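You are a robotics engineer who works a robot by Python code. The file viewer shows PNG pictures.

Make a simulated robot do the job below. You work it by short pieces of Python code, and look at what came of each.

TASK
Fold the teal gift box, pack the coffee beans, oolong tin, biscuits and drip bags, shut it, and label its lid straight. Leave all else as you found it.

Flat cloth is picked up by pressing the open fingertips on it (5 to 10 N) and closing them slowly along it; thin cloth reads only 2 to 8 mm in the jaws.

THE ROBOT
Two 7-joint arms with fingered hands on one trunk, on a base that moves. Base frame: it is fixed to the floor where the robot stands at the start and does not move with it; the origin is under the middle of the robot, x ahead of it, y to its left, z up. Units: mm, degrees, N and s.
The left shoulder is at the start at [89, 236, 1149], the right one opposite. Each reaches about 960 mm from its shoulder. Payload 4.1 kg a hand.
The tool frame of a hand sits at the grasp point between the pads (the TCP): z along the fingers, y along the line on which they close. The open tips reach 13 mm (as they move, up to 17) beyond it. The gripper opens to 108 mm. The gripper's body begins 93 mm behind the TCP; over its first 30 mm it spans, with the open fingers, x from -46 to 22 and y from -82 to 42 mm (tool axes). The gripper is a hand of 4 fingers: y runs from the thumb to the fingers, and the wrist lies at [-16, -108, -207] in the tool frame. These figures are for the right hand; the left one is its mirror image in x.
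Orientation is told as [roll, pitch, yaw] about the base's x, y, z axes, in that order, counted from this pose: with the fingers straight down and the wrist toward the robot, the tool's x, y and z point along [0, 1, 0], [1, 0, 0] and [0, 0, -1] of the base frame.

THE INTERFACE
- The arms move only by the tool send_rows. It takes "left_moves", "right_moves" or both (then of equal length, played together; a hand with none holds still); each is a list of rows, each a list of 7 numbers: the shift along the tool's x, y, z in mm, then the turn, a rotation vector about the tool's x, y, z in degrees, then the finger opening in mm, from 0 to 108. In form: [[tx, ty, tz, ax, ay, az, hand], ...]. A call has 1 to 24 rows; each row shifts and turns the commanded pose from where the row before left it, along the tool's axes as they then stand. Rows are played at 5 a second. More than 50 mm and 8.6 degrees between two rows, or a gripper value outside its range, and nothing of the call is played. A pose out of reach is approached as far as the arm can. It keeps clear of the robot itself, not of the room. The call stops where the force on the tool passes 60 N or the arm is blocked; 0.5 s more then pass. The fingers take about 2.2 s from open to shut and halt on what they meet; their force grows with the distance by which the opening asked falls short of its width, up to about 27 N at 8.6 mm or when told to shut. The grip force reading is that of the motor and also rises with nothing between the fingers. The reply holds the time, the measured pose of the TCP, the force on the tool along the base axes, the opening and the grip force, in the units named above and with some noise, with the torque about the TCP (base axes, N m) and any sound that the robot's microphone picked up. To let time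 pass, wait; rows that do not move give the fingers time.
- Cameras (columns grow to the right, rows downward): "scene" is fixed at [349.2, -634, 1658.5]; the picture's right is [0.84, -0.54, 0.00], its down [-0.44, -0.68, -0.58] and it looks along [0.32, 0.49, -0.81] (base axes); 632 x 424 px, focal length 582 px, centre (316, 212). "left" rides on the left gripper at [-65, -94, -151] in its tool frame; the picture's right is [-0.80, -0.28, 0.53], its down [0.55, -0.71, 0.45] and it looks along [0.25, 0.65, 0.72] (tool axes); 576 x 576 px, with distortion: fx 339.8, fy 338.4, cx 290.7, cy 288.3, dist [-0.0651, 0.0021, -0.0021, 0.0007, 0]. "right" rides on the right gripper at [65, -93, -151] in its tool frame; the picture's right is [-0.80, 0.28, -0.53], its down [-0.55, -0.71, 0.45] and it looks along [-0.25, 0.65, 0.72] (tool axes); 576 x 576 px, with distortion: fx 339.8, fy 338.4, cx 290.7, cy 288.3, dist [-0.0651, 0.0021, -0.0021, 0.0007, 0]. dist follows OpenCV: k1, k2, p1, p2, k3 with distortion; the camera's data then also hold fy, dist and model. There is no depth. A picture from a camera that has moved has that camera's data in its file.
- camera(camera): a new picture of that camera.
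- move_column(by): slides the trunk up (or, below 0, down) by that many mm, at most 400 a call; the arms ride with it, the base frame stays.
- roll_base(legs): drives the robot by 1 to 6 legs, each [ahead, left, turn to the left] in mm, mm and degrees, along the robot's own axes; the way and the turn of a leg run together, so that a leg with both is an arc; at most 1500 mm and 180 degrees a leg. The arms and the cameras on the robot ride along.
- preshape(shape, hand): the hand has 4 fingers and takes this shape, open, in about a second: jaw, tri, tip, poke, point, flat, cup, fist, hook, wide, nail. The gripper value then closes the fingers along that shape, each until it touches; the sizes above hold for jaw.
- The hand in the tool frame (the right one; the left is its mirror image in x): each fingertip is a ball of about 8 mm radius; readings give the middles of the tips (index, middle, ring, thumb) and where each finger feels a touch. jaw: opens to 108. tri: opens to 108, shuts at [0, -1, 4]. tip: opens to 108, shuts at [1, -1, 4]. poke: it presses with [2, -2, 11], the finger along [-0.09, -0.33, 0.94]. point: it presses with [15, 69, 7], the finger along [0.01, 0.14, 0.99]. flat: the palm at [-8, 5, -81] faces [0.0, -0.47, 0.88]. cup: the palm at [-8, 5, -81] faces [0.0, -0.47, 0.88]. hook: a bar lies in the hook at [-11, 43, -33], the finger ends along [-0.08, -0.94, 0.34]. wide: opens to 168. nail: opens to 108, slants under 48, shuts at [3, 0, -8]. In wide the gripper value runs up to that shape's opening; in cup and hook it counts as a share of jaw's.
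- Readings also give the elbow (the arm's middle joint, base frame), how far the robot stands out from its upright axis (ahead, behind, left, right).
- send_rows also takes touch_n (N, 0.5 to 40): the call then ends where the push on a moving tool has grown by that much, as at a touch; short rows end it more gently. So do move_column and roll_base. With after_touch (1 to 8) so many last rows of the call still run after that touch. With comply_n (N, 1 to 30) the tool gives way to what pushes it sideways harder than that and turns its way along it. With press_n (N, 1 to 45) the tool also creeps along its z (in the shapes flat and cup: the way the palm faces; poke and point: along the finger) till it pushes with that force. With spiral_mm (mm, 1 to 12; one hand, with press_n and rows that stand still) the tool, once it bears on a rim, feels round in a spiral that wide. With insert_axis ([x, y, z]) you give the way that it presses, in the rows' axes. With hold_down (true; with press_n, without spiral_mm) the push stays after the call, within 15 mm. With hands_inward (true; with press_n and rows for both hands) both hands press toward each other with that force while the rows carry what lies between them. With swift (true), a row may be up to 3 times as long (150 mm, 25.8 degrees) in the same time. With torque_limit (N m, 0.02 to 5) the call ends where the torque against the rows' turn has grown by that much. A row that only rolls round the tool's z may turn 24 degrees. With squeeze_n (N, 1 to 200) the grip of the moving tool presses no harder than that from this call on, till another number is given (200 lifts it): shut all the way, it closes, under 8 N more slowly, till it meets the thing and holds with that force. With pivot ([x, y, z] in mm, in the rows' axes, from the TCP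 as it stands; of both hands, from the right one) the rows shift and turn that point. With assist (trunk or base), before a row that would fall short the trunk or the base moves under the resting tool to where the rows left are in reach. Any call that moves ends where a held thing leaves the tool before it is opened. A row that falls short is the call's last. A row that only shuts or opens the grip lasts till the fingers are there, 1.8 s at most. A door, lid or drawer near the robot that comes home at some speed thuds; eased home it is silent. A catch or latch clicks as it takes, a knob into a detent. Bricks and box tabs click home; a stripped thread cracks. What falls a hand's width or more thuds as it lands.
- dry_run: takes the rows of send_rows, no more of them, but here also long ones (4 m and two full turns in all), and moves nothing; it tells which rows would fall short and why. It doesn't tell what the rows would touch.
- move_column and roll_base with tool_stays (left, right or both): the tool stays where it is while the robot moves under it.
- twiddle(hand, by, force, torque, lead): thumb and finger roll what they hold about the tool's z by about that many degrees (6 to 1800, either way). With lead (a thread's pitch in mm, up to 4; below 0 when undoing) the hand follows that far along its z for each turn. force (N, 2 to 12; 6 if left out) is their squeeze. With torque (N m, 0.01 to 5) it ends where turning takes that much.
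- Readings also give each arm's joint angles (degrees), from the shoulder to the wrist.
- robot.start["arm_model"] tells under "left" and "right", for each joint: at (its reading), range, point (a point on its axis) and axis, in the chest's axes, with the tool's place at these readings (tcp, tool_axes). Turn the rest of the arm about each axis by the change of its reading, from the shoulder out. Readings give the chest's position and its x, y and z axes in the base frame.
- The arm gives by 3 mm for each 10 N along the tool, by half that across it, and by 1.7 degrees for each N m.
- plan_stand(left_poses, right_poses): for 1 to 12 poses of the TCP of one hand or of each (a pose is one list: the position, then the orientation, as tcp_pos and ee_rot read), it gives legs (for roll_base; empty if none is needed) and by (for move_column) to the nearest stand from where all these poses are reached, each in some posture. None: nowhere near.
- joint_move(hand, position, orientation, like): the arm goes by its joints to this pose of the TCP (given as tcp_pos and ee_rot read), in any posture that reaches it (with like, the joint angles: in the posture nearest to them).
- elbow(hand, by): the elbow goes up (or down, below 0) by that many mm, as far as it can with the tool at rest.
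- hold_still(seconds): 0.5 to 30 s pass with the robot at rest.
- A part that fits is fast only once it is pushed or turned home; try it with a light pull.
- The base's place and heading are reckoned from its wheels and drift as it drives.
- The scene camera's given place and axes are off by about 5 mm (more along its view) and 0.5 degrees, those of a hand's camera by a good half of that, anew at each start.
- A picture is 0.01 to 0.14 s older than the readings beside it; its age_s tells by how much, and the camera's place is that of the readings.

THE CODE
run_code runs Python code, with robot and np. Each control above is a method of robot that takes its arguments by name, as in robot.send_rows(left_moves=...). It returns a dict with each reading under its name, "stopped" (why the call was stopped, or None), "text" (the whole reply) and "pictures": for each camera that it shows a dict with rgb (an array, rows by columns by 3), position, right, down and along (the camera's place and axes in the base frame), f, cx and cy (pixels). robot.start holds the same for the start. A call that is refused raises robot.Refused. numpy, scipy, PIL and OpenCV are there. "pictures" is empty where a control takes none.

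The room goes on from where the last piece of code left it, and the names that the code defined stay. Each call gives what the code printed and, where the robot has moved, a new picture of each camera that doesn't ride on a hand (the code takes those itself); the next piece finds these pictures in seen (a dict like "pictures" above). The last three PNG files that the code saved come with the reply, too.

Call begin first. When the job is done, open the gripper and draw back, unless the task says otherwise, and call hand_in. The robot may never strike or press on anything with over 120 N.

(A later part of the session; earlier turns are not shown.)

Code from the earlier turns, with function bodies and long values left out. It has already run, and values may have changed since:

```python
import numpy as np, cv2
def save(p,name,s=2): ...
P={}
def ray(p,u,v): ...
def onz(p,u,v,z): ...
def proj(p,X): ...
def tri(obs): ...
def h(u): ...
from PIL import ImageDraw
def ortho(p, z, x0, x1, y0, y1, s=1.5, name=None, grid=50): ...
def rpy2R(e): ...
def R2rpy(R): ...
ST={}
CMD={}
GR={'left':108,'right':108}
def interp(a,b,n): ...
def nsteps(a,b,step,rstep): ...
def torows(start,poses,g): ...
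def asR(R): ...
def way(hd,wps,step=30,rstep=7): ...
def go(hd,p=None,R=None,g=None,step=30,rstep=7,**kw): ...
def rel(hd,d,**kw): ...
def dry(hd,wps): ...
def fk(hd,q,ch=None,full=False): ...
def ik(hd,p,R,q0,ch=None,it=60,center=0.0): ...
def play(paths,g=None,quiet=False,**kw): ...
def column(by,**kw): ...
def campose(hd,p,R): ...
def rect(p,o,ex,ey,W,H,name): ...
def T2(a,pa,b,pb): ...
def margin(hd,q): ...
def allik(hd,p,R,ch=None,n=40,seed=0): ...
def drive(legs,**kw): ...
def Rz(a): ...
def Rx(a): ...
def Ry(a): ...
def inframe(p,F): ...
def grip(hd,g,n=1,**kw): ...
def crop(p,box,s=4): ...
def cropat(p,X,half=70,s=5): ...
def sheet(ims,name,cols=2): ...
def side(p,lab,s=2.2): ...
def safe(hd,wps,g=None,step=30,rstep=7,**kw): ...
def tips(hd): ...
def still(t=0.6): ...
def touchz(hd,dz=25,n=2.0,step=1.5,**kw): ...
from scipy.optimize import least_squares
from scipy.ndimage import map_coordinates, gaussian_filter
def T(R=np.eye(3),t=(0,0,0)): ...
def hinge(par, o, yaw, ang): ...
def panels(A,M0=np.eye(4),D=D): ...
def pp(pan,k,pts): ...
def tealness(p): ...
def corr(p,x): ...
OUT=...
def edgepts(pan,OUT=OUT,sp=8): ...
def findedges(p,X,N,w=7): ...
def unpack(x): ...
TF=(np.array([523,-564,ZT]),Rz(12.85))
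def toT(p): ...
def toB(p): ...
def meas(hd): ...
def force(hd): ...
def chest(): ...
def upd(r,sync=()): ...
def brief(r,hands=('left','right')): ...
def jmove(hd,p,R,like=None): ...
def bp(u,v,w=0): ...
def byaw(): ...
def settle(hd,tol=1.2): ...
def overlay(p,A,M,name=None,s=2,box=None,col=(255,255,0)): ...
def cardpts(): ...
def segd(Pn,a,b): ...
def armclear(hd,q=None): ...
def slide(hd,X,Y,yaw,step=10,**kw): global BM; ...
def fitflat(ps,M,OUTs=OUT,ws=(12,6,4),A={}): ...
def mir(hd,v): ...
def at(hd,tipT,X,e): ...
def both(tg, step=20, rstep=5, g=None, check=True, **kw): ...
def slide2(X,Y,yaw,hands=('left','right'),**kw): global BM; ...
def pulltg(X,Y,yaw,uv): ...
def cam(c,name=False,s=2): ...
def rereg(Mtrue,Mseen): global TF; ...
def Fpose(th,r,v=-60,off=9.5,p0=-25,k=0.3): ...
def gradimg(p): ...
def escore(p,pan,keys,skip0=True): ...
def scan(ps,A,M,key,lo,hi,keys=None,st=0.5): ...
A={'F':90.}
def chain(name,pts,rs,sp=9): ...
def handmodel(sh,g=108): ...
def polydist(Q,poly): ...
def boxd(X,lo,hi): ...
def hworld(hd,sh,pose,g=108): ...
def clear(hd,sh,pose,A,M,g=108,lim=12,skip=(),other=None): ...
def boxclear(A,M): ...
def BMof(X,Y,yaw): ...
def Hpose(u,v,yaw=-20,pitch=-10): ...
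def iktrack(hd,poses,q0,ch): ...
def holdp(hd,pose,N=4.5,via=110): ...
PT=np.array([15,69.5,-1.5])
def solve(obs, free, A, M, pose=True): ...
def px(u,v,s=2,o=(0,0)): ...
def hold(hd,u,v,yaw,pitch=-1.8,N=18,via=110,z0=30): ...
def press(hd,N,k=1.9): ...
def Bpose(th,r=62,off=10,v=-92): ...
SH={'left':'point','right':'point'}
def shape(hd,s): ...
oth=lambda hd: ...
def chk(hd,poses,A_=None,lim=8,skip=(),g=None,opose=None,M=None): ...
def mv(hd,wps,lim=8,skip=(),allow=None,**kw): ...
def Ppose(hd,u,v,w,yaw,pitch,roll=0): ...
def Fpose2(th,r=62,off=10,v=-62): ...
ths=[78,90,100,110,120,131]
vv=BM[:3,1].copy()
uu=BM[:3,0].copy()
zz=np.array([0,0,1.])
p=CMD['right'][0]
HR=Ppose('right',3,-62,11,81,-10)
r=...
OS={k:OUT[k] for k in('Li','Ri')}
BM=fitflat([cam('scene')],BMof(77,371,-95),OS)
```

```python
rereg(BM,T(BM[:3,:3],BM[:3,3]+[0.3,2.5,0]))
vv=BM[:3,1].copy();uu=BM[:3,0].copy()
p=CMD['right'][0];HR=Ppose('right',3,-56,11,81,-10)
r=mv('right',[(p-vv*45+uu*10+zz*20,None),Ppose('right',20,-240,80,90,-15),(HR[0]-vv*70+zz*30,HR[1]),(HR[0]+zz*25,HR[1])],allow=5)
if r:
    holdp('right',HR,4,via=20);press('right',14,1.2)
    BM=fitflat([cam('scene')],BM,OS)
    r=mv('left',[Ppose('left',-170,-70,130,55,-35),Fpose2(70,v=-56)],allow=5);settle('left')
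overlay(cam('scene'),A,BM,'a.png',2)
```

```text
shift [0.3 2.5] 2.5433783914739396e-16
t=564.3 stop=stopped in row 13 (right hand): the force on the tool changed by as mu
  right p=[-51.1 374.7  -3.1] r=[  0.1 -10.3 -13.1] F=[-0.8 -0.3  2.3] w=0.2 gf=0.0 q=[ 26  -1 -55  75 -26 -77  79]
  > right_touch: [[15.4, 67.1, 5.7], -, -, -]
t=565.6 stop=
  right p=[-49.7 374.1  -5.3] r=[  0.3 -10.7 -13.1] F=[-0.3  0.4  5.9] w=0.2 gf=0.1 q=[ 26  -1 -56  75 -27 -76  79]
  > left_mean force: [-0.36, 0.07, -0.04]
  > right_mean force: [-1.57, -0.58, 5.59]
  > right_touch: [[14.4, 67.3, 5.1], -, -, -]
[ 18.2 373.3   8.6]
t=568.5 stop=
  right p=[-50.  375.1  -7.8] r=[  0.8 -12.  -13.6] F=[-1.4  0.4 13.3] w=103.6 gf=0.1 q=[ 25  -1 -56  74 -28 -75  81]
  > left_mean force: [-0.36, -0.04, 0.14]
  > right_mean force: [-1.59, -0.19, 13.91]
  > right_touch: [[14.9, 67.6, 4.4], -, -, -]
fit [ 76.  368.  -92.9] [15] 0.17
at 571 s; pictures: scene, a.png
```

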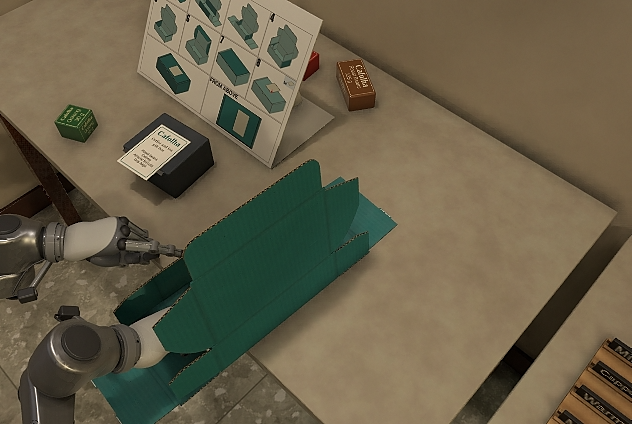

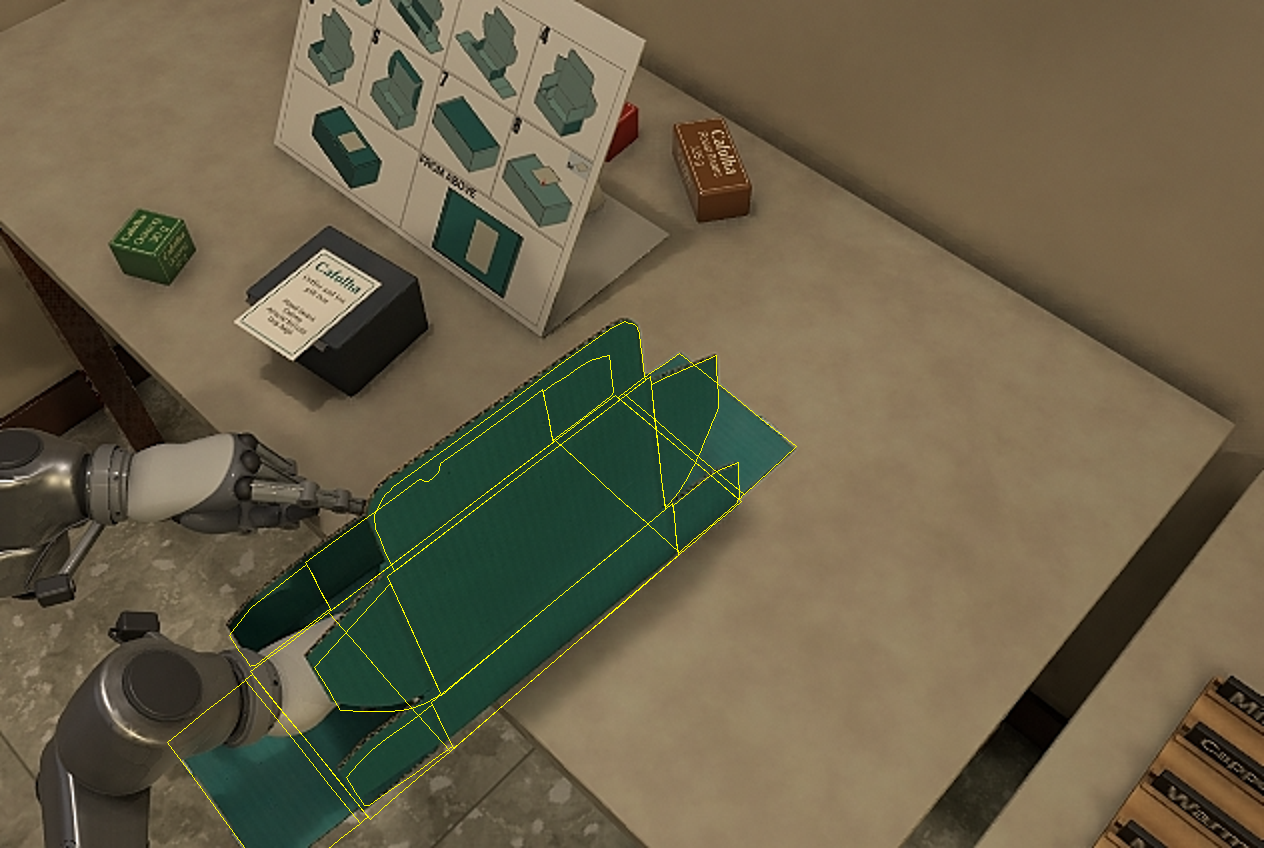

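```python
def robospheres():
    Xs=[];Rs=[]
    for hd in('left','right'):
        n,X,r=hworld(hd,SH[hd] if SH[hd] in('point','poke','flat','jaw','tri','tip','nail') else 'jaw',meas(hd),max(GR[hd],16));Xs.append(X);Rs.append(r+2)
        pts=fk(hd,ST[hd+'_joint angles'],None,True)[2]
        for a,b in((pts[1],pts[3]),(pts[3],pts[5])): Xs.append(np.linspace(a,b,10));Rs.append(np.full(10,65.))
    return np.vstack(Xs),np.concatenate(Rs)
_cam=cam
def cam(c,name=False,s=2):
    p=_cam(c,name,s);p['occ']=robospheres();p['name']=c;return p
def inpoly(Q,poly):
    a=np.array(poly,float);b=np.roll(a,-1,0);d=b-a
    return (((a[:,1]>Q[:,None,1])!=(b[:,1]>Q[:,None,1]))&(Q[:,None,0]<a[:,0]+(Q[:,None,1]-a[:,1])*d[:,0]/np.where(d[:,1]==0,1e-9,d[:,1]))).sum(1)%2==1
def hitdist(o,dirs,pan):
    best=np.full(len(dirs),1e9);who=np.full(len(dirs),-1)
    for j,(k,(M,poly)) in enumerate(pan.items()):
        ol=(o-M[:3,3])@M[:3,:3];dl=dirs@M[:3,:3];t=-ol[2]/np.where(abs(dl[:,2])<1e-9,1e-9,dl[:,2]);Q=ol+t[:,None]*dl
        ok=(t>0)&(t<best)&inpoly(Q,poly);best[ok]=t[ok];who[ok]=j
    return best,who
def samples(pan,sp=6):
    S_=[]
    for k,(M,poly) in pan.items():
        if k in('Ls','Rs'): continue
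        poly=np.array(poly,float);ar=np.sum(poly[:,0]*np.roll(poly[:,1],-1)-np.roll(poly[:,0],-1)*poly[:,1])
        for i in range(len(poly)):
            a,b=poly[i],poly[(i+1)%len(poly)];L=np.linalg.norm(b-a)
            if L<12: continue
            t=(b-a)/L;n=np.array([t[1],-t[0]])*np.sign(ar);m=max(1,int(L/sp))
            for f in(np.arange(m)+.5)/m: S_.append((k,a+(b-a)*f,t,n))
    return S_
def evalS(pan,S_,idx,zs):
    ks=[S_[i][0] for i in idx];M=np.array([pan[k][0] for k in ks]);q=np.array([np.r_[S_[i][1],z,1] for i,z in zip(idx,zs)])
    return np.einsum('nij,nj->ni',M,q)[:,:3]
def match(p,pan,S_,w):
    idx=np.arange(len(S_));M=np.array([pan[s[0]][0] for s in S_]);X=evalS(pan,S_,idx,np.zeros(len(idx)));o=np.array(p['position'])
    Tn=np.einsum('nij,nj->ni',M[:,:3,:2],np.array([s[2] for s in S_]));Nn=np.einsum('nij,nj->ni',M[:,:3,:2],np.array([s[3] for s in S_]))
    dist=np.linalg.norm(X-o,axis=1);d=(X-o)/dist[:,None];ok=d@p['along']>0.58
    side=np.cross(d,Tn);side/=np.linalg.norm(side,axis=1,keepdims=True)+1e-9;side*=np.sign((side*Nn).sum(1))[:,None]
    e=dist[:,None]/p['f']*2.5
    di=X-side*e-o;di/=np.linalg.norm(di,axis=1,keepdims=True);do=X+side*e*1.3-o;do/=np.linalg.norm(do,axis=1,keepdims=True)
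    ti,wi=hitdist(o,di,pan);to,wo=hitdist(o,do,pan);names=list(pan)
    ok&=np.array([wi[i]>=0 and names[wi[i]]==S_[i][0] for i in idx])&(to>dist+12)
    if 'occ' in p:
        C_,r_=p['occ'];v=C_-o;keep=np.linalg.norm(v,axis=1)>r_+25;v=v[keep];r_=r_[keep];t=d@v.T;d2=(v*v).sum(1)-t*t
        ok&=~((d2<r_**2)&(t>0)&(t<dist[:,None]+30)).any(1)
    zs=np.where((M[:,:3,2]*side).sum(1)<0,-2.,0.);X=evalS(pan,S_,idx,zs)
    uv=proj(p,X);nn=proj(p,X+side)-uv;nn/=np.linalg.norm(nn,axis=1,keepdims=True)+1e-9
    H_,W_=p['rgb'].shape[:2];ok&=(uv[:,0]>w+2)&(uv[:,1]>w+2)&(uv[:,0]<W_-w-3)&(uv[:,1]<H_-w-3)
    idx=idx[ok]
    if not len(idx): return None
    gx,gy=gradimg(p);s=np.arange(-w,w+.01,.25);q=uv[idx,None]+s[None,:,None]*nn[idx,None]
    g=np.stack([map_coordinates(gx[...,c],[q[...,1],q[...,0]],order=1)*nn[idx,0,None]+map_coordinates(gy[...,c],[q[...,1],q[...,0]],order=1)*nn[idx,1,None] for c in range(3)],-1)
    m=np.linalg.norm(g,axis=-1);sc_=m*np.exp(-(s/w)**2*.7);j=sc_.argmax(1);good=(m[np.arange(len(j)),j]>0.05)&(j>0)&(j<len(s)-1)
    return idx[good],zs[idx][good],q[np.arange(len(j)),j][good],nn[idx][good],np.where(wo[idx][good]<0,1.,.6)
def fit(ps,free=(),pose=True,A_=None,M=None,ws=(8,5,3,2.5),put=True,sig=(10,10,4),siga=12):
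    global A,BM
    A_=dict(A if A_ is None else A_);M=BM if M is None else M
    x0=np.r_[M[0,3],M[1,3],np.degrees(np.arctan2(M[1,0],M[0,0])),[A_.get(k,0.) for k in free]];x=x0.copy()
    un=lambda x:({**A_,**{k:round(float(v),4) if False else float(v) for k,v in zip(free,x[3:])}},BMof(*x[:3]) if pose else M)
    S_=samples(panels(A_,M));sg=np.r_[sig,[siga]*len(free)]
    for w in ws:
        pan=panels(*un(x));ms=[match(p,pan,S_,w) for p in ps]
        def res(x):
            pan=panels(*un(x));r=[(x-x0)/sg*2]
            for p,m in zip(ps,ms):
                if m is not None and len(m[0]): r.append(((proj(p,evalS(pan,S_,m[0],m[1]))-m[2])*m[3]).sum(1)*m[4])
            return np.concatenate(r)
        s=least_squares(res,x,loss='cauchy',f_scale=max(.7,w/4),diff_step=None);x=s.x
    A2,M2=un(x);print('fit',x[:3],{k:round(A2[k],1) for k in free},[0 if m is None else len(m[0]) for m in ms],'med',round(float(np.median(abs(s.fun))),2))
    if put: A,BM=A2,M2
    return A2,M2
def show(ps,name='a.png',A_=None,M=None,size=900):
    A_=A if A_ is None else A_;M=BM if M is None else M;pan=panels(A_,M);ims=[]
    for p in ps:
        Xa=np.vstack([pp(pan,k,pan[k][1]) for k in pan]);H_,W_=p['rgb'].shape[:2]
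        if 'dist' in p: box=(0,0,W_,H_)
        else:
            uv=proj(p,Xa);c=(uv.min(0)+uv.max(0))/2;r=max(np.ptp(uv,axis=0))/2+15;box=(int(c[0]-r),int(c[1]-r),int(c[0]+r),int(c[1]+r))
        s=size/(box[2]-box[0]);I=crop(p,box,s);d=ImageDraw.Draw(I);o=np.array(p['position'])
        X=np.vstack([pp(pan,k,np.vstack([np.linspace(pan[k][1][i],pan[k][1][(i+1)%len(pan[k][1])],max(2,int(np.linalg.norm(np.subtract(pan[k][1][i],pan[k][1][(i+1)%len(pan[k][1])]))/4))) for i in range(len(pan[k][1]))])) for k in pan])
        dist=np.linalg.norm(X-o,axis=1);dd=(X-o)/dist[:,None];t,_=hitdist(o,dd,pan);ok=(t>dist-4)&(dd@p['along']>.55)
        for u,v in(proj(p,X[ok])+.5-box[:2])*s: d.rectangle([u-.6,v-.6,u+.6,v+.6],fill=(255,255,0))
        ims.append(I)
    sheet(ims,name,min(2,len(ims)))
BM=BMof(76.9,373.2,-94.1)
ps=[cam('scene'),cam('left'),cam('right')]
fit(ps,['B','F','BR']);show(ps[:2])
```

```text
fit [ 77.3 373.7 -94.5] {'B': 96.9, 'F': 89.3, 'BR': 7.0} [287, 108, 169] med 0.3
at 571 s; pictures: a.png
```

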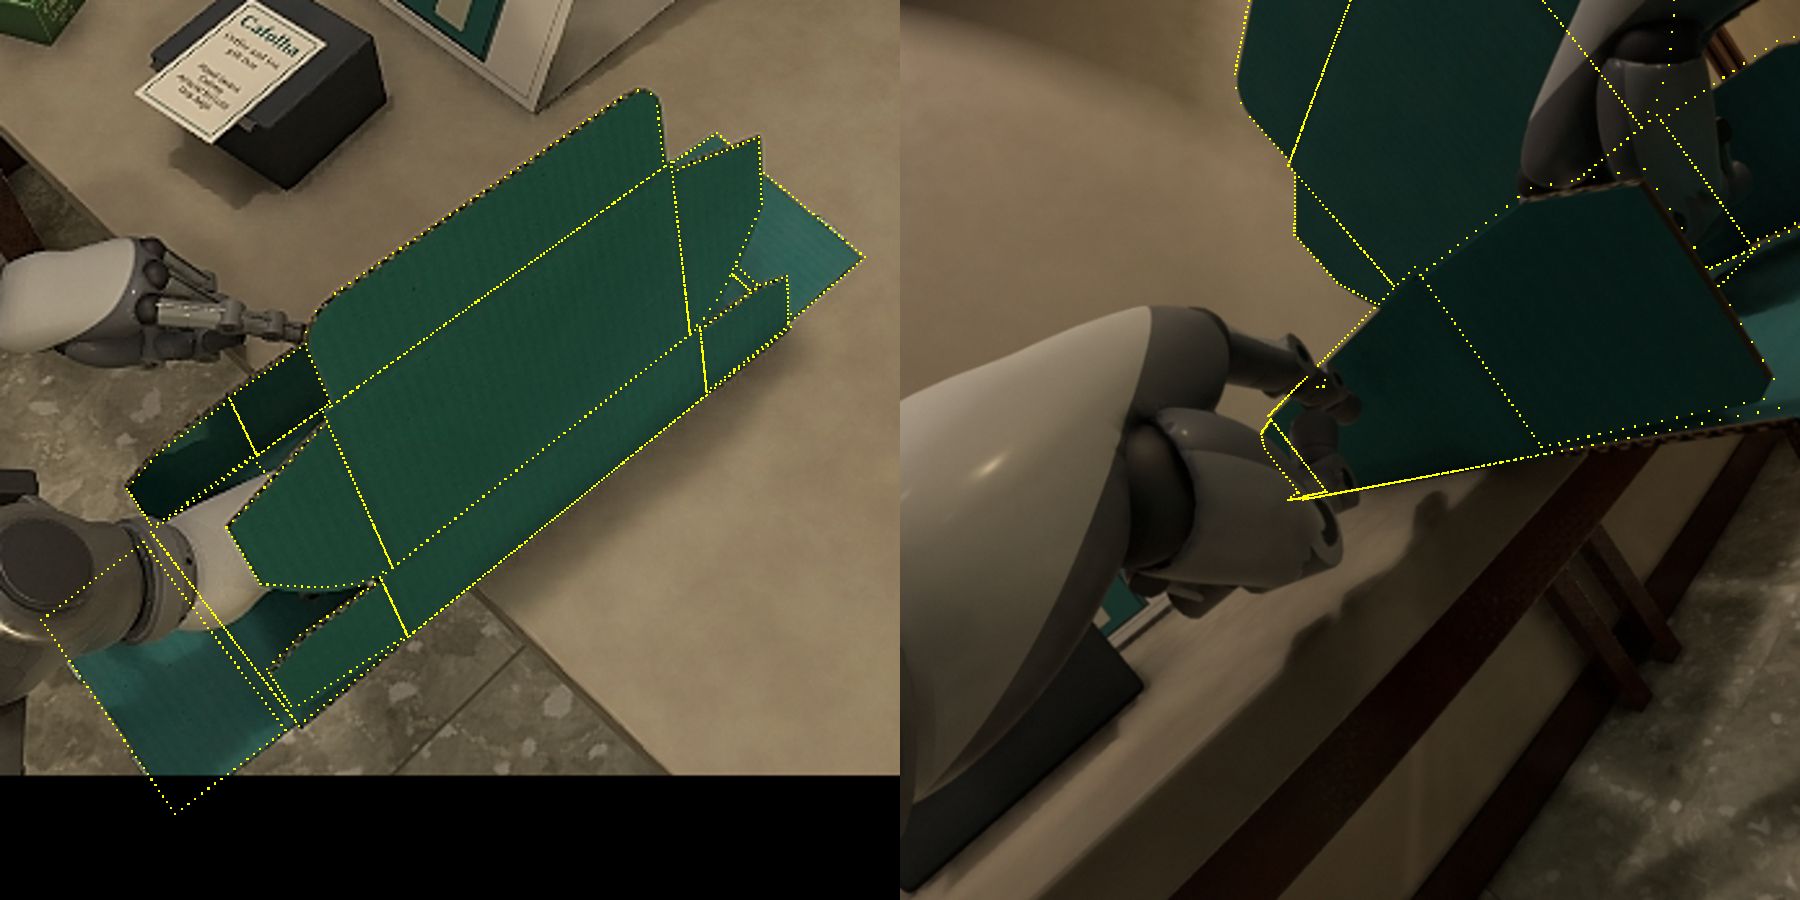

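```python
r=play({'left':[Fpose2(t,v=-56) for t in np.arange(74,128.1,4.5)]},touch_n=7,quiet=True)
r2=still(1);print(TF[1].T@r2['left_mean force'],r2.get('left_touch'))
ps=[cam('scene'),cam('left'),cam('right')];fit(ps,['F'],A_={**A,'F':125},put=False)
play({'left':[Fpose2(t,v=-56) for t in np.arange(122,67,-6)]},quiet=True);still()
ps=[cam('scene'),cam('left'),cam('right')];fit(ps,['B','F','BR'],A_={**A,'F':92});show([ps[0],ps[2]])
```

```text
[1.  3.5 0.9] [[-21.2, 73.9, 5.7], None, None, None]
fit [ 77.3 373.5 -94.3] {'F': 126.1} [285, 116, 198] med 0.32
fit [ 77.3 373.5 -94.4] {'B': 97.0, 'F': 94.6, 'BR': 6.9} [283, 94, 192] med 0.35
at 579 s; pictures: scene, a.png
```

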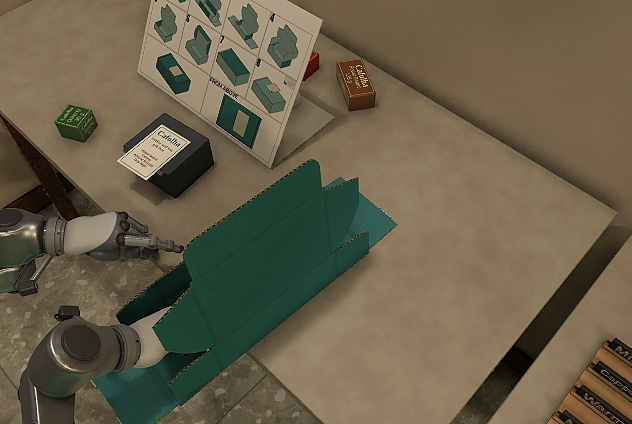

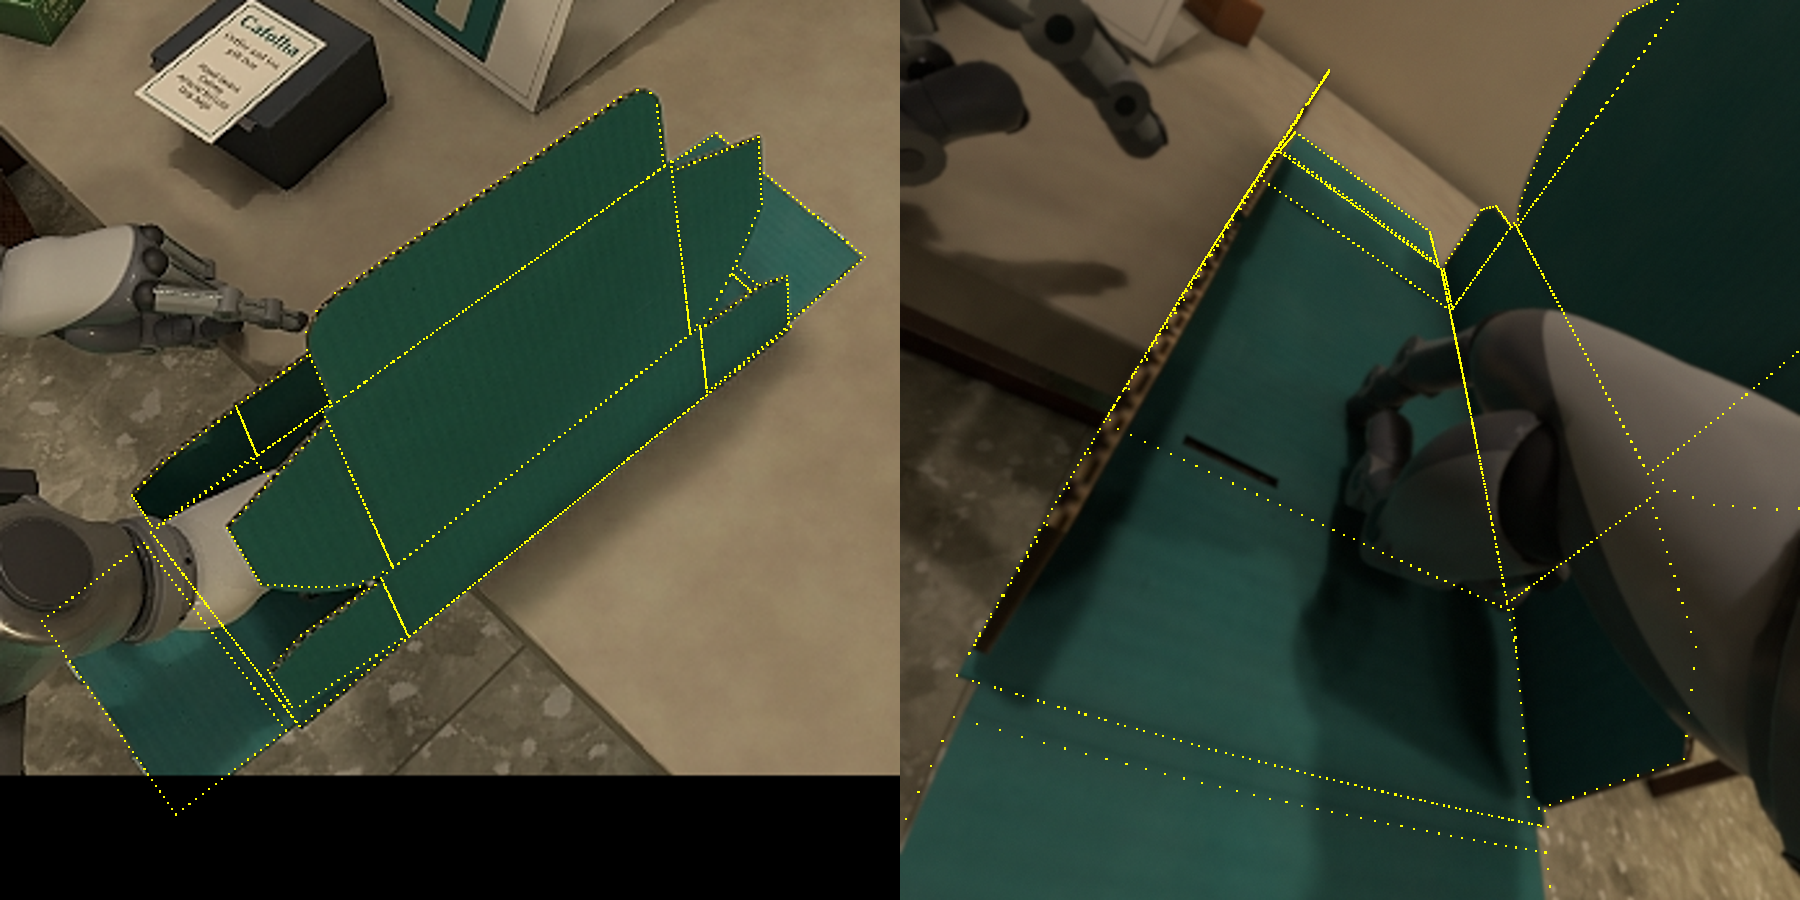

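```python
def wallpt(key,th,r,v,side):  # side=+1 inner, -1 outer ; returns u,v,w of the ball centre
    a=np.radians(th);s=1 if key=='B' else -1;off=9.0*side
    return (s*(81+r*np.cos(a)-off*np.sin(a)),v,1+r*np.sin(a)+off*np.cos(a))
w=[Ppose('left',-170,-30,150,45,-20),Ppose('left',-30,20,140,25,5),Ppose('left',*wallpt('B',108,62,20,1),25,-5)]
r=mv('left',w,allow=3)
if r:
    settle('left')
    print(chk('left',[Ppose('left',*wallpt('B',88,62,20,1),25,-5)],{**A,'B':88},skip=('itip',)))
    play({'left':[Ppose('left',*wallpt('B',t,62,20,1),25,-5) for t in np.arange(104,86.9,-1.7)]},touch_n=4)
    ps=[cam('scene')];fit(ps,['B'],pose=False,A_={**A,'B':89},put=False)
    go('left',*Ppose('left',*wallpt('B',108,62,20,1),25,-5),step=4,quiet=True);still()
    ps=[cam('scene'),cam('left'),cam('right')];fit(ps,['B','F'],A_={**A,'B':90});show([ps[0],ps[1]])
```

```text
{}
t=588.0 stop=
  left p=[ 80.2 366.6  54.9] r=[  0.3  -5.  -69.4] F=[-0.7  0.1 -0.6] w=103.6 gf=0.1 q=[ 56  25 -59  40 -74  47 113]
  > right_touch: [[15.3, 66.3, 3.8], -, -, -]
fit [ 77.3 373.5 -94.4] {'B': 89.7} [328] med 0.3
fit [ 77.3 373.4 -94.4] {'B': 89.6, 'F': 94.7} [331, 56, 145] med 0.3
at 590 s; pictures: scene, a.png
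```

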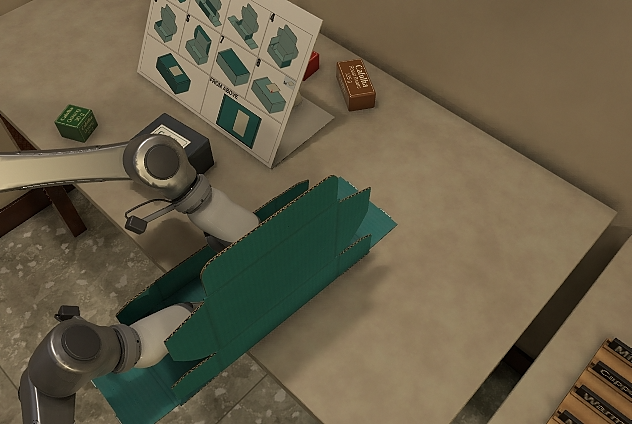

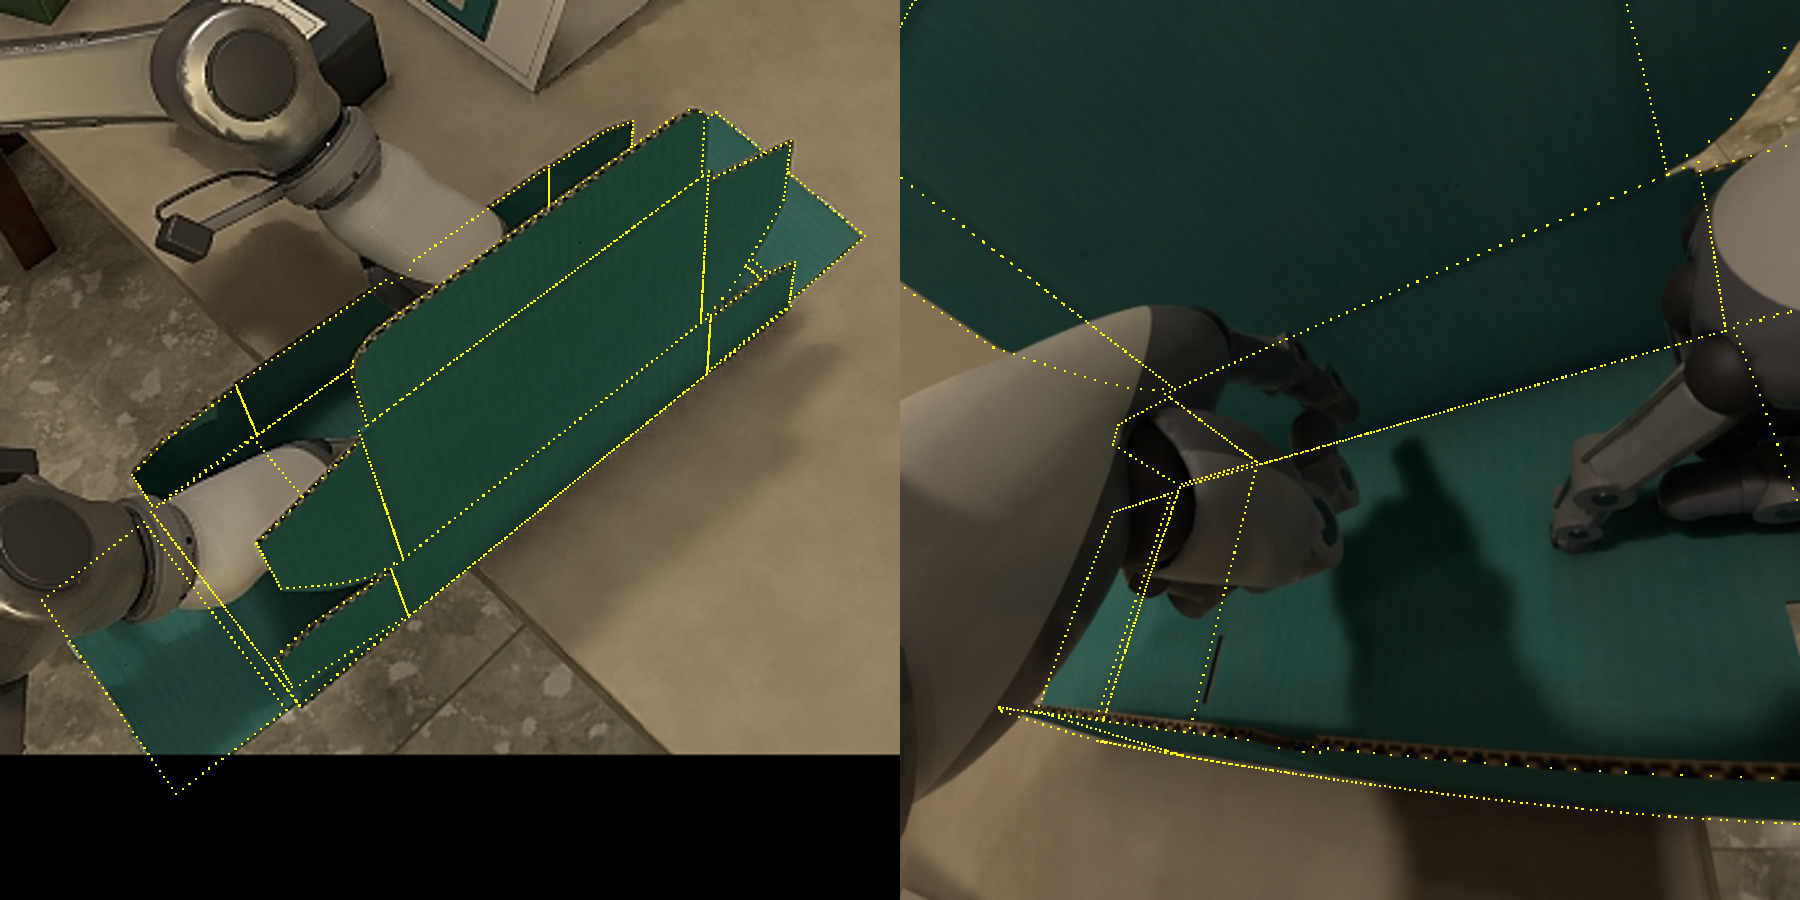

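```python
play({'left':[Ppose('left',*wallpt('B',t,62,20,1),25,-5) for t in(100,95,91,88,86.5,85.5)]},touch_n=4,quiet=True);still(.5)
go('left',*Ppose('left',*wallpt('B',108,62,20,1),25,-5),step=4,quiet=True)
w=[Ppose('left',0,40,100,20,10),Ppose('left',*wallpt('F',108,62,40,1)[:2],100,20,10),Ppose('left',*wallpt('F',108,62,40,1),20,10)]
r=mv('left',w,allow=3,lim=8)
if r:
    settle('left')
    print(chk('left',[Ppose('left',*wallpt('F',88,62,40,1),20,10)],{**A,'F':88},skip=('itip',)))
    play({'left':[Ppose('left',*wallpt('F',t,62,40,1),20,10) for t in np.arange(104,87.9,-2)]},touch_n=4)
    go('left',*Ppose('left',*wallpt('F',108,62,40,1),20,10),step=4,quiet=True);rel('left',[0,0,70],quiet=True);still()
    ps=[cam('scene'),cam('left'),cam('right')];fit(ps,['B','F'],A_={**A,'F':90});show([ps[2],ps[1]])
```

```text
CLOSE, not moved left {'F': (2.0, 'i1', 19)}
at 594 s; pictures: scene
```

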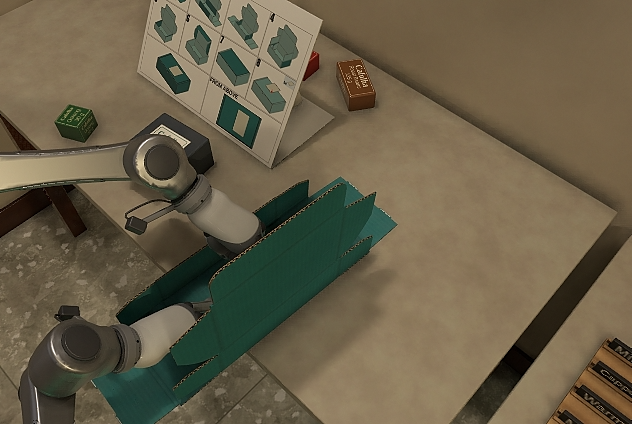

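```python
w=[Ppose('left',0,40,100,20,18),Ppose('left',*wallpt('F',110,68,40,1)[:2],100,20,18),Ppose('left',*wallpt('F',110,68,40,1),20,18)]
r=mv('left',w,allow=3,lim=8)
if r:
    settle('left')
    print(chk('left',[Ppose('left',*wallpt('F',89,68,40,1),20,18)],{**A,'F':88}))
    play({'left':[Ppose('left',*wallpt('F',t,68,40,1),20,18) for t in np.arange(105,88.9,-2)]},touch_n=4)
    go('left',*Ppose('left',*wallpt('F',110,68,40,1),20,18),step=4,quiet=True);rel('left',[0,0,70],quiet=True);still()
    ps=[cam('scene'),cam('left'),cam('right')];fit(ps,['B','F'],A_={**A,'F':90,'B':87});show([ps[2],ps[1]])
```

```text
{'F': (-4.0, 'i2', 0)}
t=601.0 stop=
  left p=[120.3 511.9  89.7] r=[  0.1  18.4 -74.2] F=[-0.5 -1.1 -0.7] w=0.1 gf=0.0 q=[ 70  21 -68   9 -76  68 100]
  > right_touch: [[15.6, 65.7, 5.2], -, -, -]
fit [ 77.3 372.8 -94.2] {'B': 86.5, 'F': 87.8} [361, 128, 187] med 0.47
at 605 s; pictures: scene, a.png
```

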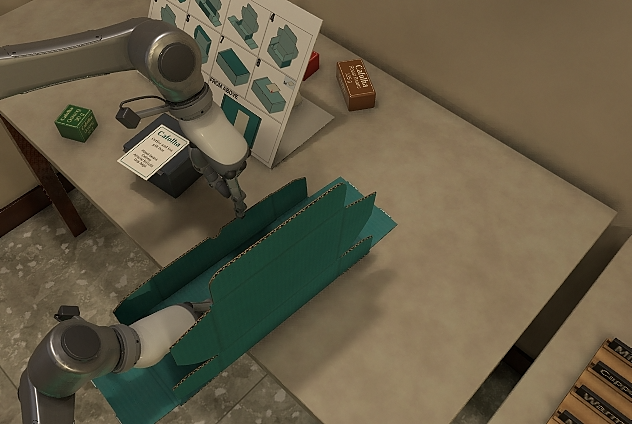

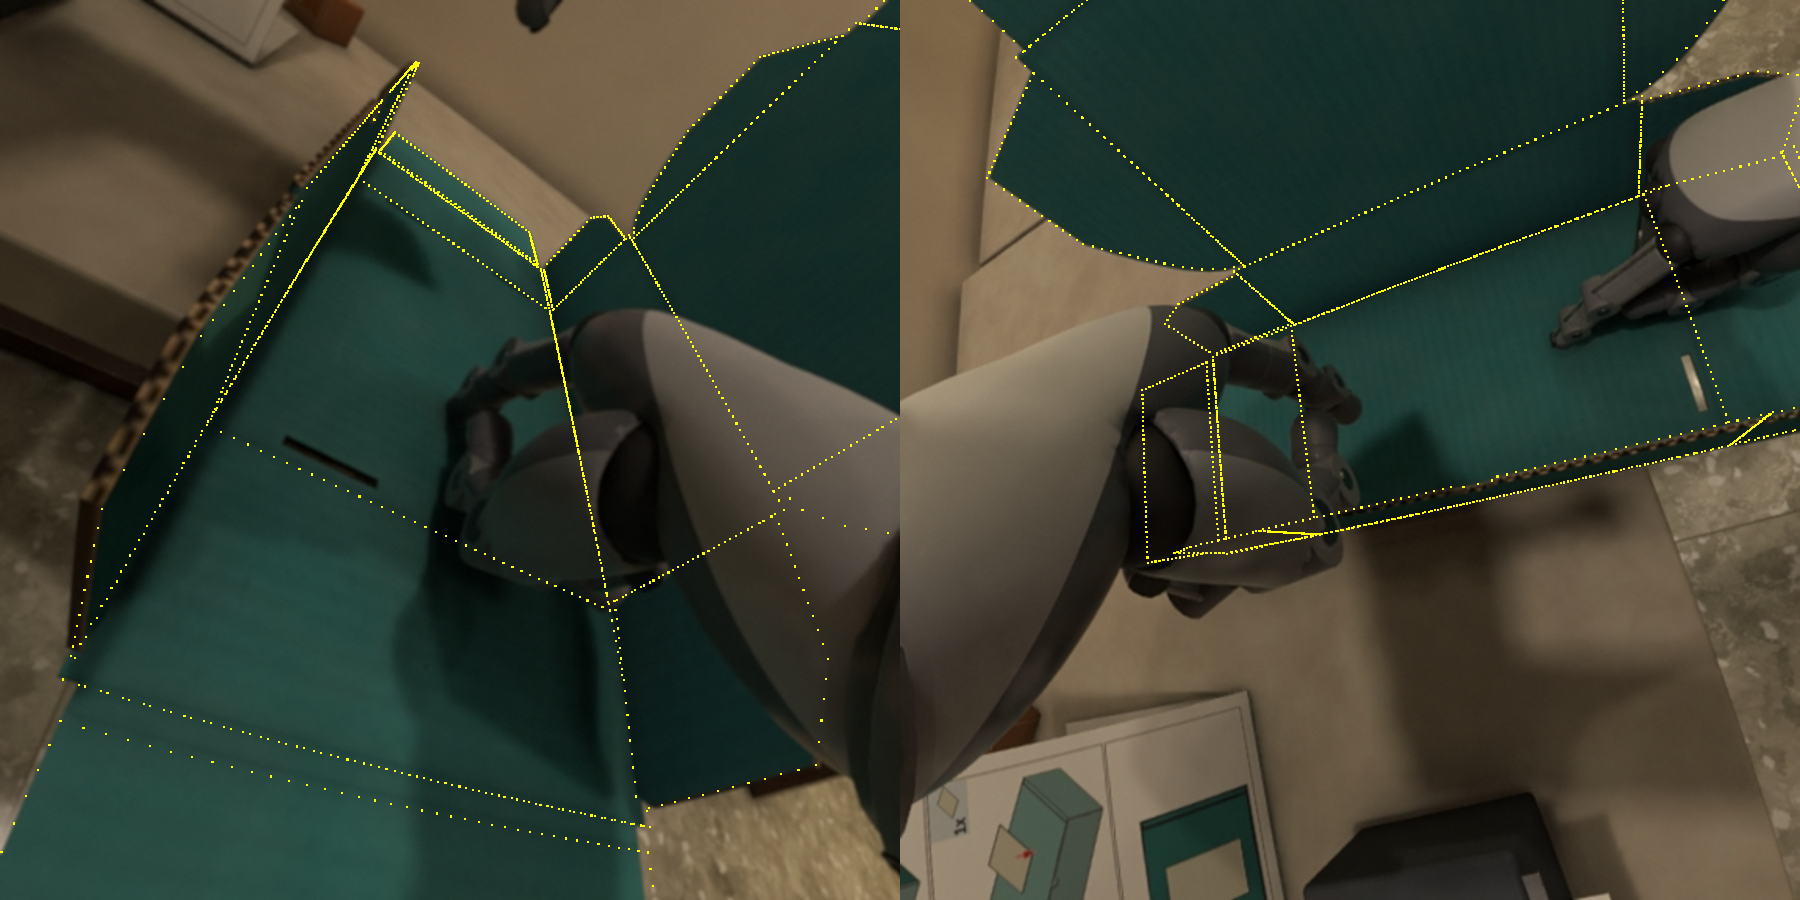

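```python
print(armclear('left'))
shape('left','jaw');grip('left',85)
t=bp(0,20,13);Rh=asR([0,-1.8,byaw()+20])
print(chk('left',[(t,Rh)],skip=('itip','mtip','ttip','rtip','i2','m2','t2','r2'),lim=20))
def onpanel(key,A_,x,y,off=-10.5,M=None):
    return pp(panels(A_,BM if M is None else M),key,[(x,y,off)])[0]
ES={'FL':-1,'FR':1,'BL':1,'BR':-1}
def Epose(hd,key,ph,r=60,t=26,pitch=-20):
    X=onpanel(key,{**A,key:ph},r,-ES[key]*t);s=1 if key[1]=='R' else -1
    yw=np.interp(ph,[0,90,128],[118,105,105]) if key[0]=='B' else np.interp(ph,[0,90,128],[55,68,66])
    return at(hd,PT,X,[0,pitch,byaw()+s*yw])
phs=[-15,0,20,40,60,80,100,115,128]
GR['left']=85
print('BR',chk('right',[Epose('right','BR',f) for f in phs],[{**A,'BR':max(f,7)} for f in phs],skip=('itip','i2'),opose=(t,Rh),lim=12))
print('FR',chk('right',[Epose('right','FR',f) for f in phs],[{**A,'BR':88,'FR':max(f,0)} for f in phs],skip=('itip','i2'),opose=(t,Rh),lim=12))
```

```text
([622, 517, 329, 300, 267], array([-196.,  631.,  435.]), array([117., 531., 387.]))
left jaw [[-8.0, 56.6, 4.7], [9.5, 57.9, 4.2], [28.1, 57.5, 0.4], [7.0, -57.2, 3.0]] 102.1
left grip 85 -> 86.7 0.1 [[-8.4, 50.5, 4.5], [10.5, 50.5, 4.2], [26.4, 50.8, 0.8], [6.6, -48.6, 3.3]]
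{}
BR {'WR': (-11.0, 'r0', 8), 'BR': (-2.0, 'r1', 8), 'B': (-0.0, 'r1', 8)}
FR {'FR': (10.0, 'i1', 1)}
at 608 s; pictures: scene
```

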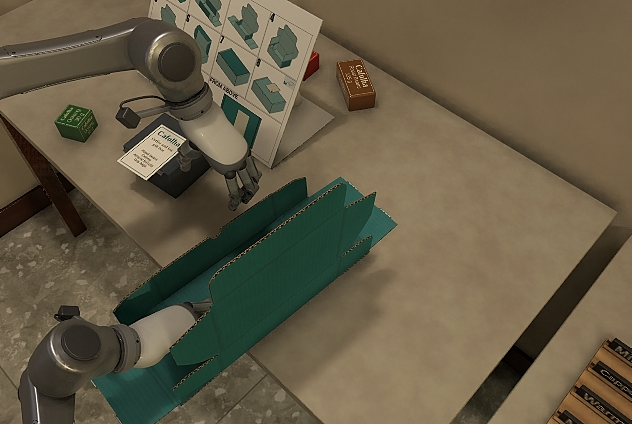

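```python
def minclear(hd,sh,pose,A_,M=None,g=108,skip=(),other=None):
    c=clear(hd,sh,pose,A_,BM if M is None else M,g,40,skip,other)
    if not c: return 40,''
    k=min(c,key=lambda k:float(c[k].split(':')[1]));return float(c[k].split(':')[1]),k+'/'+c[k].split(':')[0]
ow=hworld('left','jaw',(t,Rh),85)
for f in (0,30,60,90,110,128):
    X=onpanel('BR',{**A,'BR':f},60,-26);row=[]
    for yw in(70,80,90,100,110,120):
        row.append('%d:%s'%(yw,minclear('right','point',at('right',PT,X,[0,-20,byaw()+yw]),{**A,'BR':f},skip=('itip','i2'),other=ow)))
    print(f,row)
```

```text
0 ["70:(-9.0, 'Ri/t0')", "80:(-5.0, 'Ri/t0')", "90:(6.0, 'Rs/i1')", "100:(10.0, 'R/i1')", "110:(12.0, 'R/i1')", "120:(15.0, 'R/i1')"]
30 ["70:(-13.0, 'Ri/t0')", "80:(-9.0, 'Ri/t0')", "90:(-9.0, 'Ri/t0')", "100:(-9.0, 'Rs/i1')", "110:(-9.0, 'Rs/i1')", "120:(-9.0, 'Rs/i1')"]
60 ["70:(-13.0, 'Ri/t0')", "80:(-13.0, 'Ri/t0')", "90:(-13.0, 'Ri/t0')", "100:(-13.0, 'Ri/t0')", "110:(-13.0, 'Ri/t0')", "120:(-9.0, 'R/i1')"]
90 ["70:(-13.0, 'Ri/t0')", "80:(-13.0, 'Ri/t0')", "90:(-13.0, 'Ri/t0')", "100:(-13.0, 'Ri/t0')", "110:(-13.0, 'Ri/t0')", "120:(-12.0, 'Ri/t0')"]
110 ["70:(-13.0, 'Ri/t0')", "80:(-13.0, 'Ri/t0')", "90:(-13.0, 'Ri/t0')", "100:(-13.0, 'Ri/t0')", "110:(-13.0, 'Rs/t0')", "120:(-13.0, 'R/t0')"]
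128 ["70:(-13.0, 'R/t0')", "80:(-13.0, 'R/t0')", "90:(-13.0, 'R/t0')", "100:(-13.0, 'R/t0')", "110:(-13.0, 'R/t0')", "120:(-9.0, 'base/i1')"]
at 608 s; pictures: none, as the robot has not moved
```

```python
for f in (0,30,60,90,110,128):
    X=onpanel('BR',{**A,'BR':f},60,26);row=[]
    for yw in(70,80,90,100,110,120):
        row.append('%d:%s'%(yw,minclear('right','point',at('right',PT,X,[0,-20,byaw()+yw]),{**A,'BR':f},skip=('itip','i2'),other=ow)))
    print(f,row)
```

```text
0 ["70:(-4.0, 'BR/i1')", "80:(-1.0, 'BR/i1')", "90:(2.0, 'BR/i1')", "100:(5.0, 'BR/i1')", "110:(8.0, 'BR/i1')", "120:(11.0, 'BR/i1')"]
30 ["70:(5.0, 'BR/i1')", "80:(8.0, 'BR/i1')", "90:(11.0, 'BR/i1')", "100:(14.0, 'BR/i1')", "110:(16.0, 'BR/i1')", "120:(18.0, 'BR/i1')"]
60 ["70:(14.0, 'BR/i1')", "80:(17.0, 'BR/i1')", "90:(18.0, 'BR/i1')", "100:(18.0, 'Ri/t2')", "110:(18.0, 'Ri/t2')", "120:(18.0, 'Rs/t2')"]
90 ["70:(19.0, 'R/t2')", "80:(19.0, 'R/t2')", "90:(19.0, 'R/t2')", "100:(19.0, 'R/t2')", "110:(14.0, 'WR/r0')", "120:(5.0, 'WR/r0')"]
110 ["70:(19.0, 'R/t2')", "80:(19.0, 'R/t2')", "90:(19.0, 'BR/i1')", "100:(8.0, 'WR/r0')", "110:(-3.0, 'WR/r0')", "120:(-8.0, 'WR/r0')"]
128 ["70:(18.0, 'R/t2')", "80:(16.0, 'WR/palm0')", "90:(3.0, 'WR/palm0')", "100:(-7.0, 'WR/r0')", "110:(-8.0, 'WR/r0')", "120:(-12.0, 'WR/palm0')"]
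at 608 s; pictures: none, as the robot has not moved
```

```python
def Epose(hd,key,ph,r=60,t=26,pitch=-20):
    X=onpanel(key,{**A,key:ph},r,-ES[key]*t);s=1 if key[1]=='R' else -1
    yw=np.interp(ph,[0,60,90,128],[110,90,80,74]) if key[0]=='B' else np.interp(ph,[0,90,128],[58,68,66])
    return at(hd,PT,X,[0,pitch,byaw()+s*yw])
r=mv('left',[(bp(0,20,130),Rh)],allow=8)
r=hold('left',0,20,20,N=15,via=100,z0=26)
if r:
    rel('right',[0,0,16],step=3,quiet=True);rel('right',[0,0,10],quiet=True);still();CMD['right']=meas('right')
    vv=BM[:3,1].copy();uu=BM[:3,0].copy()
    e0=Epose('right','BR',-12)
    r=mv('right',[Ppose('right',10,-225,45,88,-15),(e0[0]-vv*42+zz*10,e0[1]),e0],allow=4)
    if r: settle('right');print(tips('right')[0],ST['right_fingertips'][0])
ps=[cam('scene'),cam('left'),cam('right')];fit(ps,['B','F','BR']);show([ps[0],ps[2]])
```

```text
t=615.1 stop=stopped in row 11 (left hand): the force on the tool changed by as muc
  left p=[104.2 367.5  14.9] r=[  0.5  -1.7 -74.3] F=[0.6 0.1 0.8] w=87.4 gf=0.1 q=[  64   10 -100    5  -21   54   86]
  > left_touch: [-, -, -, [2.0, -56.4, 11.8]]
  > right_touch: [[13.8, 60.8, 6.7], -, -, -]
t=618.3 stop=
  left p=[102.8 371.2  14.7] r=[  0.3  -0.7 -73.7] F=[-1.6 -1.2 15.7] w=81.9 gf=0.6 q=[  66   11 -119   10   -3   51   86]
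  > left_mean force: [-1.19, -1.0, 16.2]
  > left_touch: [-, [9.8, 47.9, 13.4], -, [1.9, -54.0, 10.7]]
  > right_mean force: [-0.83, -0.46, 1.8]
  > right_touch: [[14.5, 66.2, 5.7], -, -, -]
[-109.3  280.9   23.2] [15.0, 67.1, -0.3]
fit [ 74.3 373.2 -94.1] {'B': 86.1, 'F': 88.8, 'BR': 4.5} [392, 32, 229] med 0.48
at 628 s; pictures: scene, a.png
```

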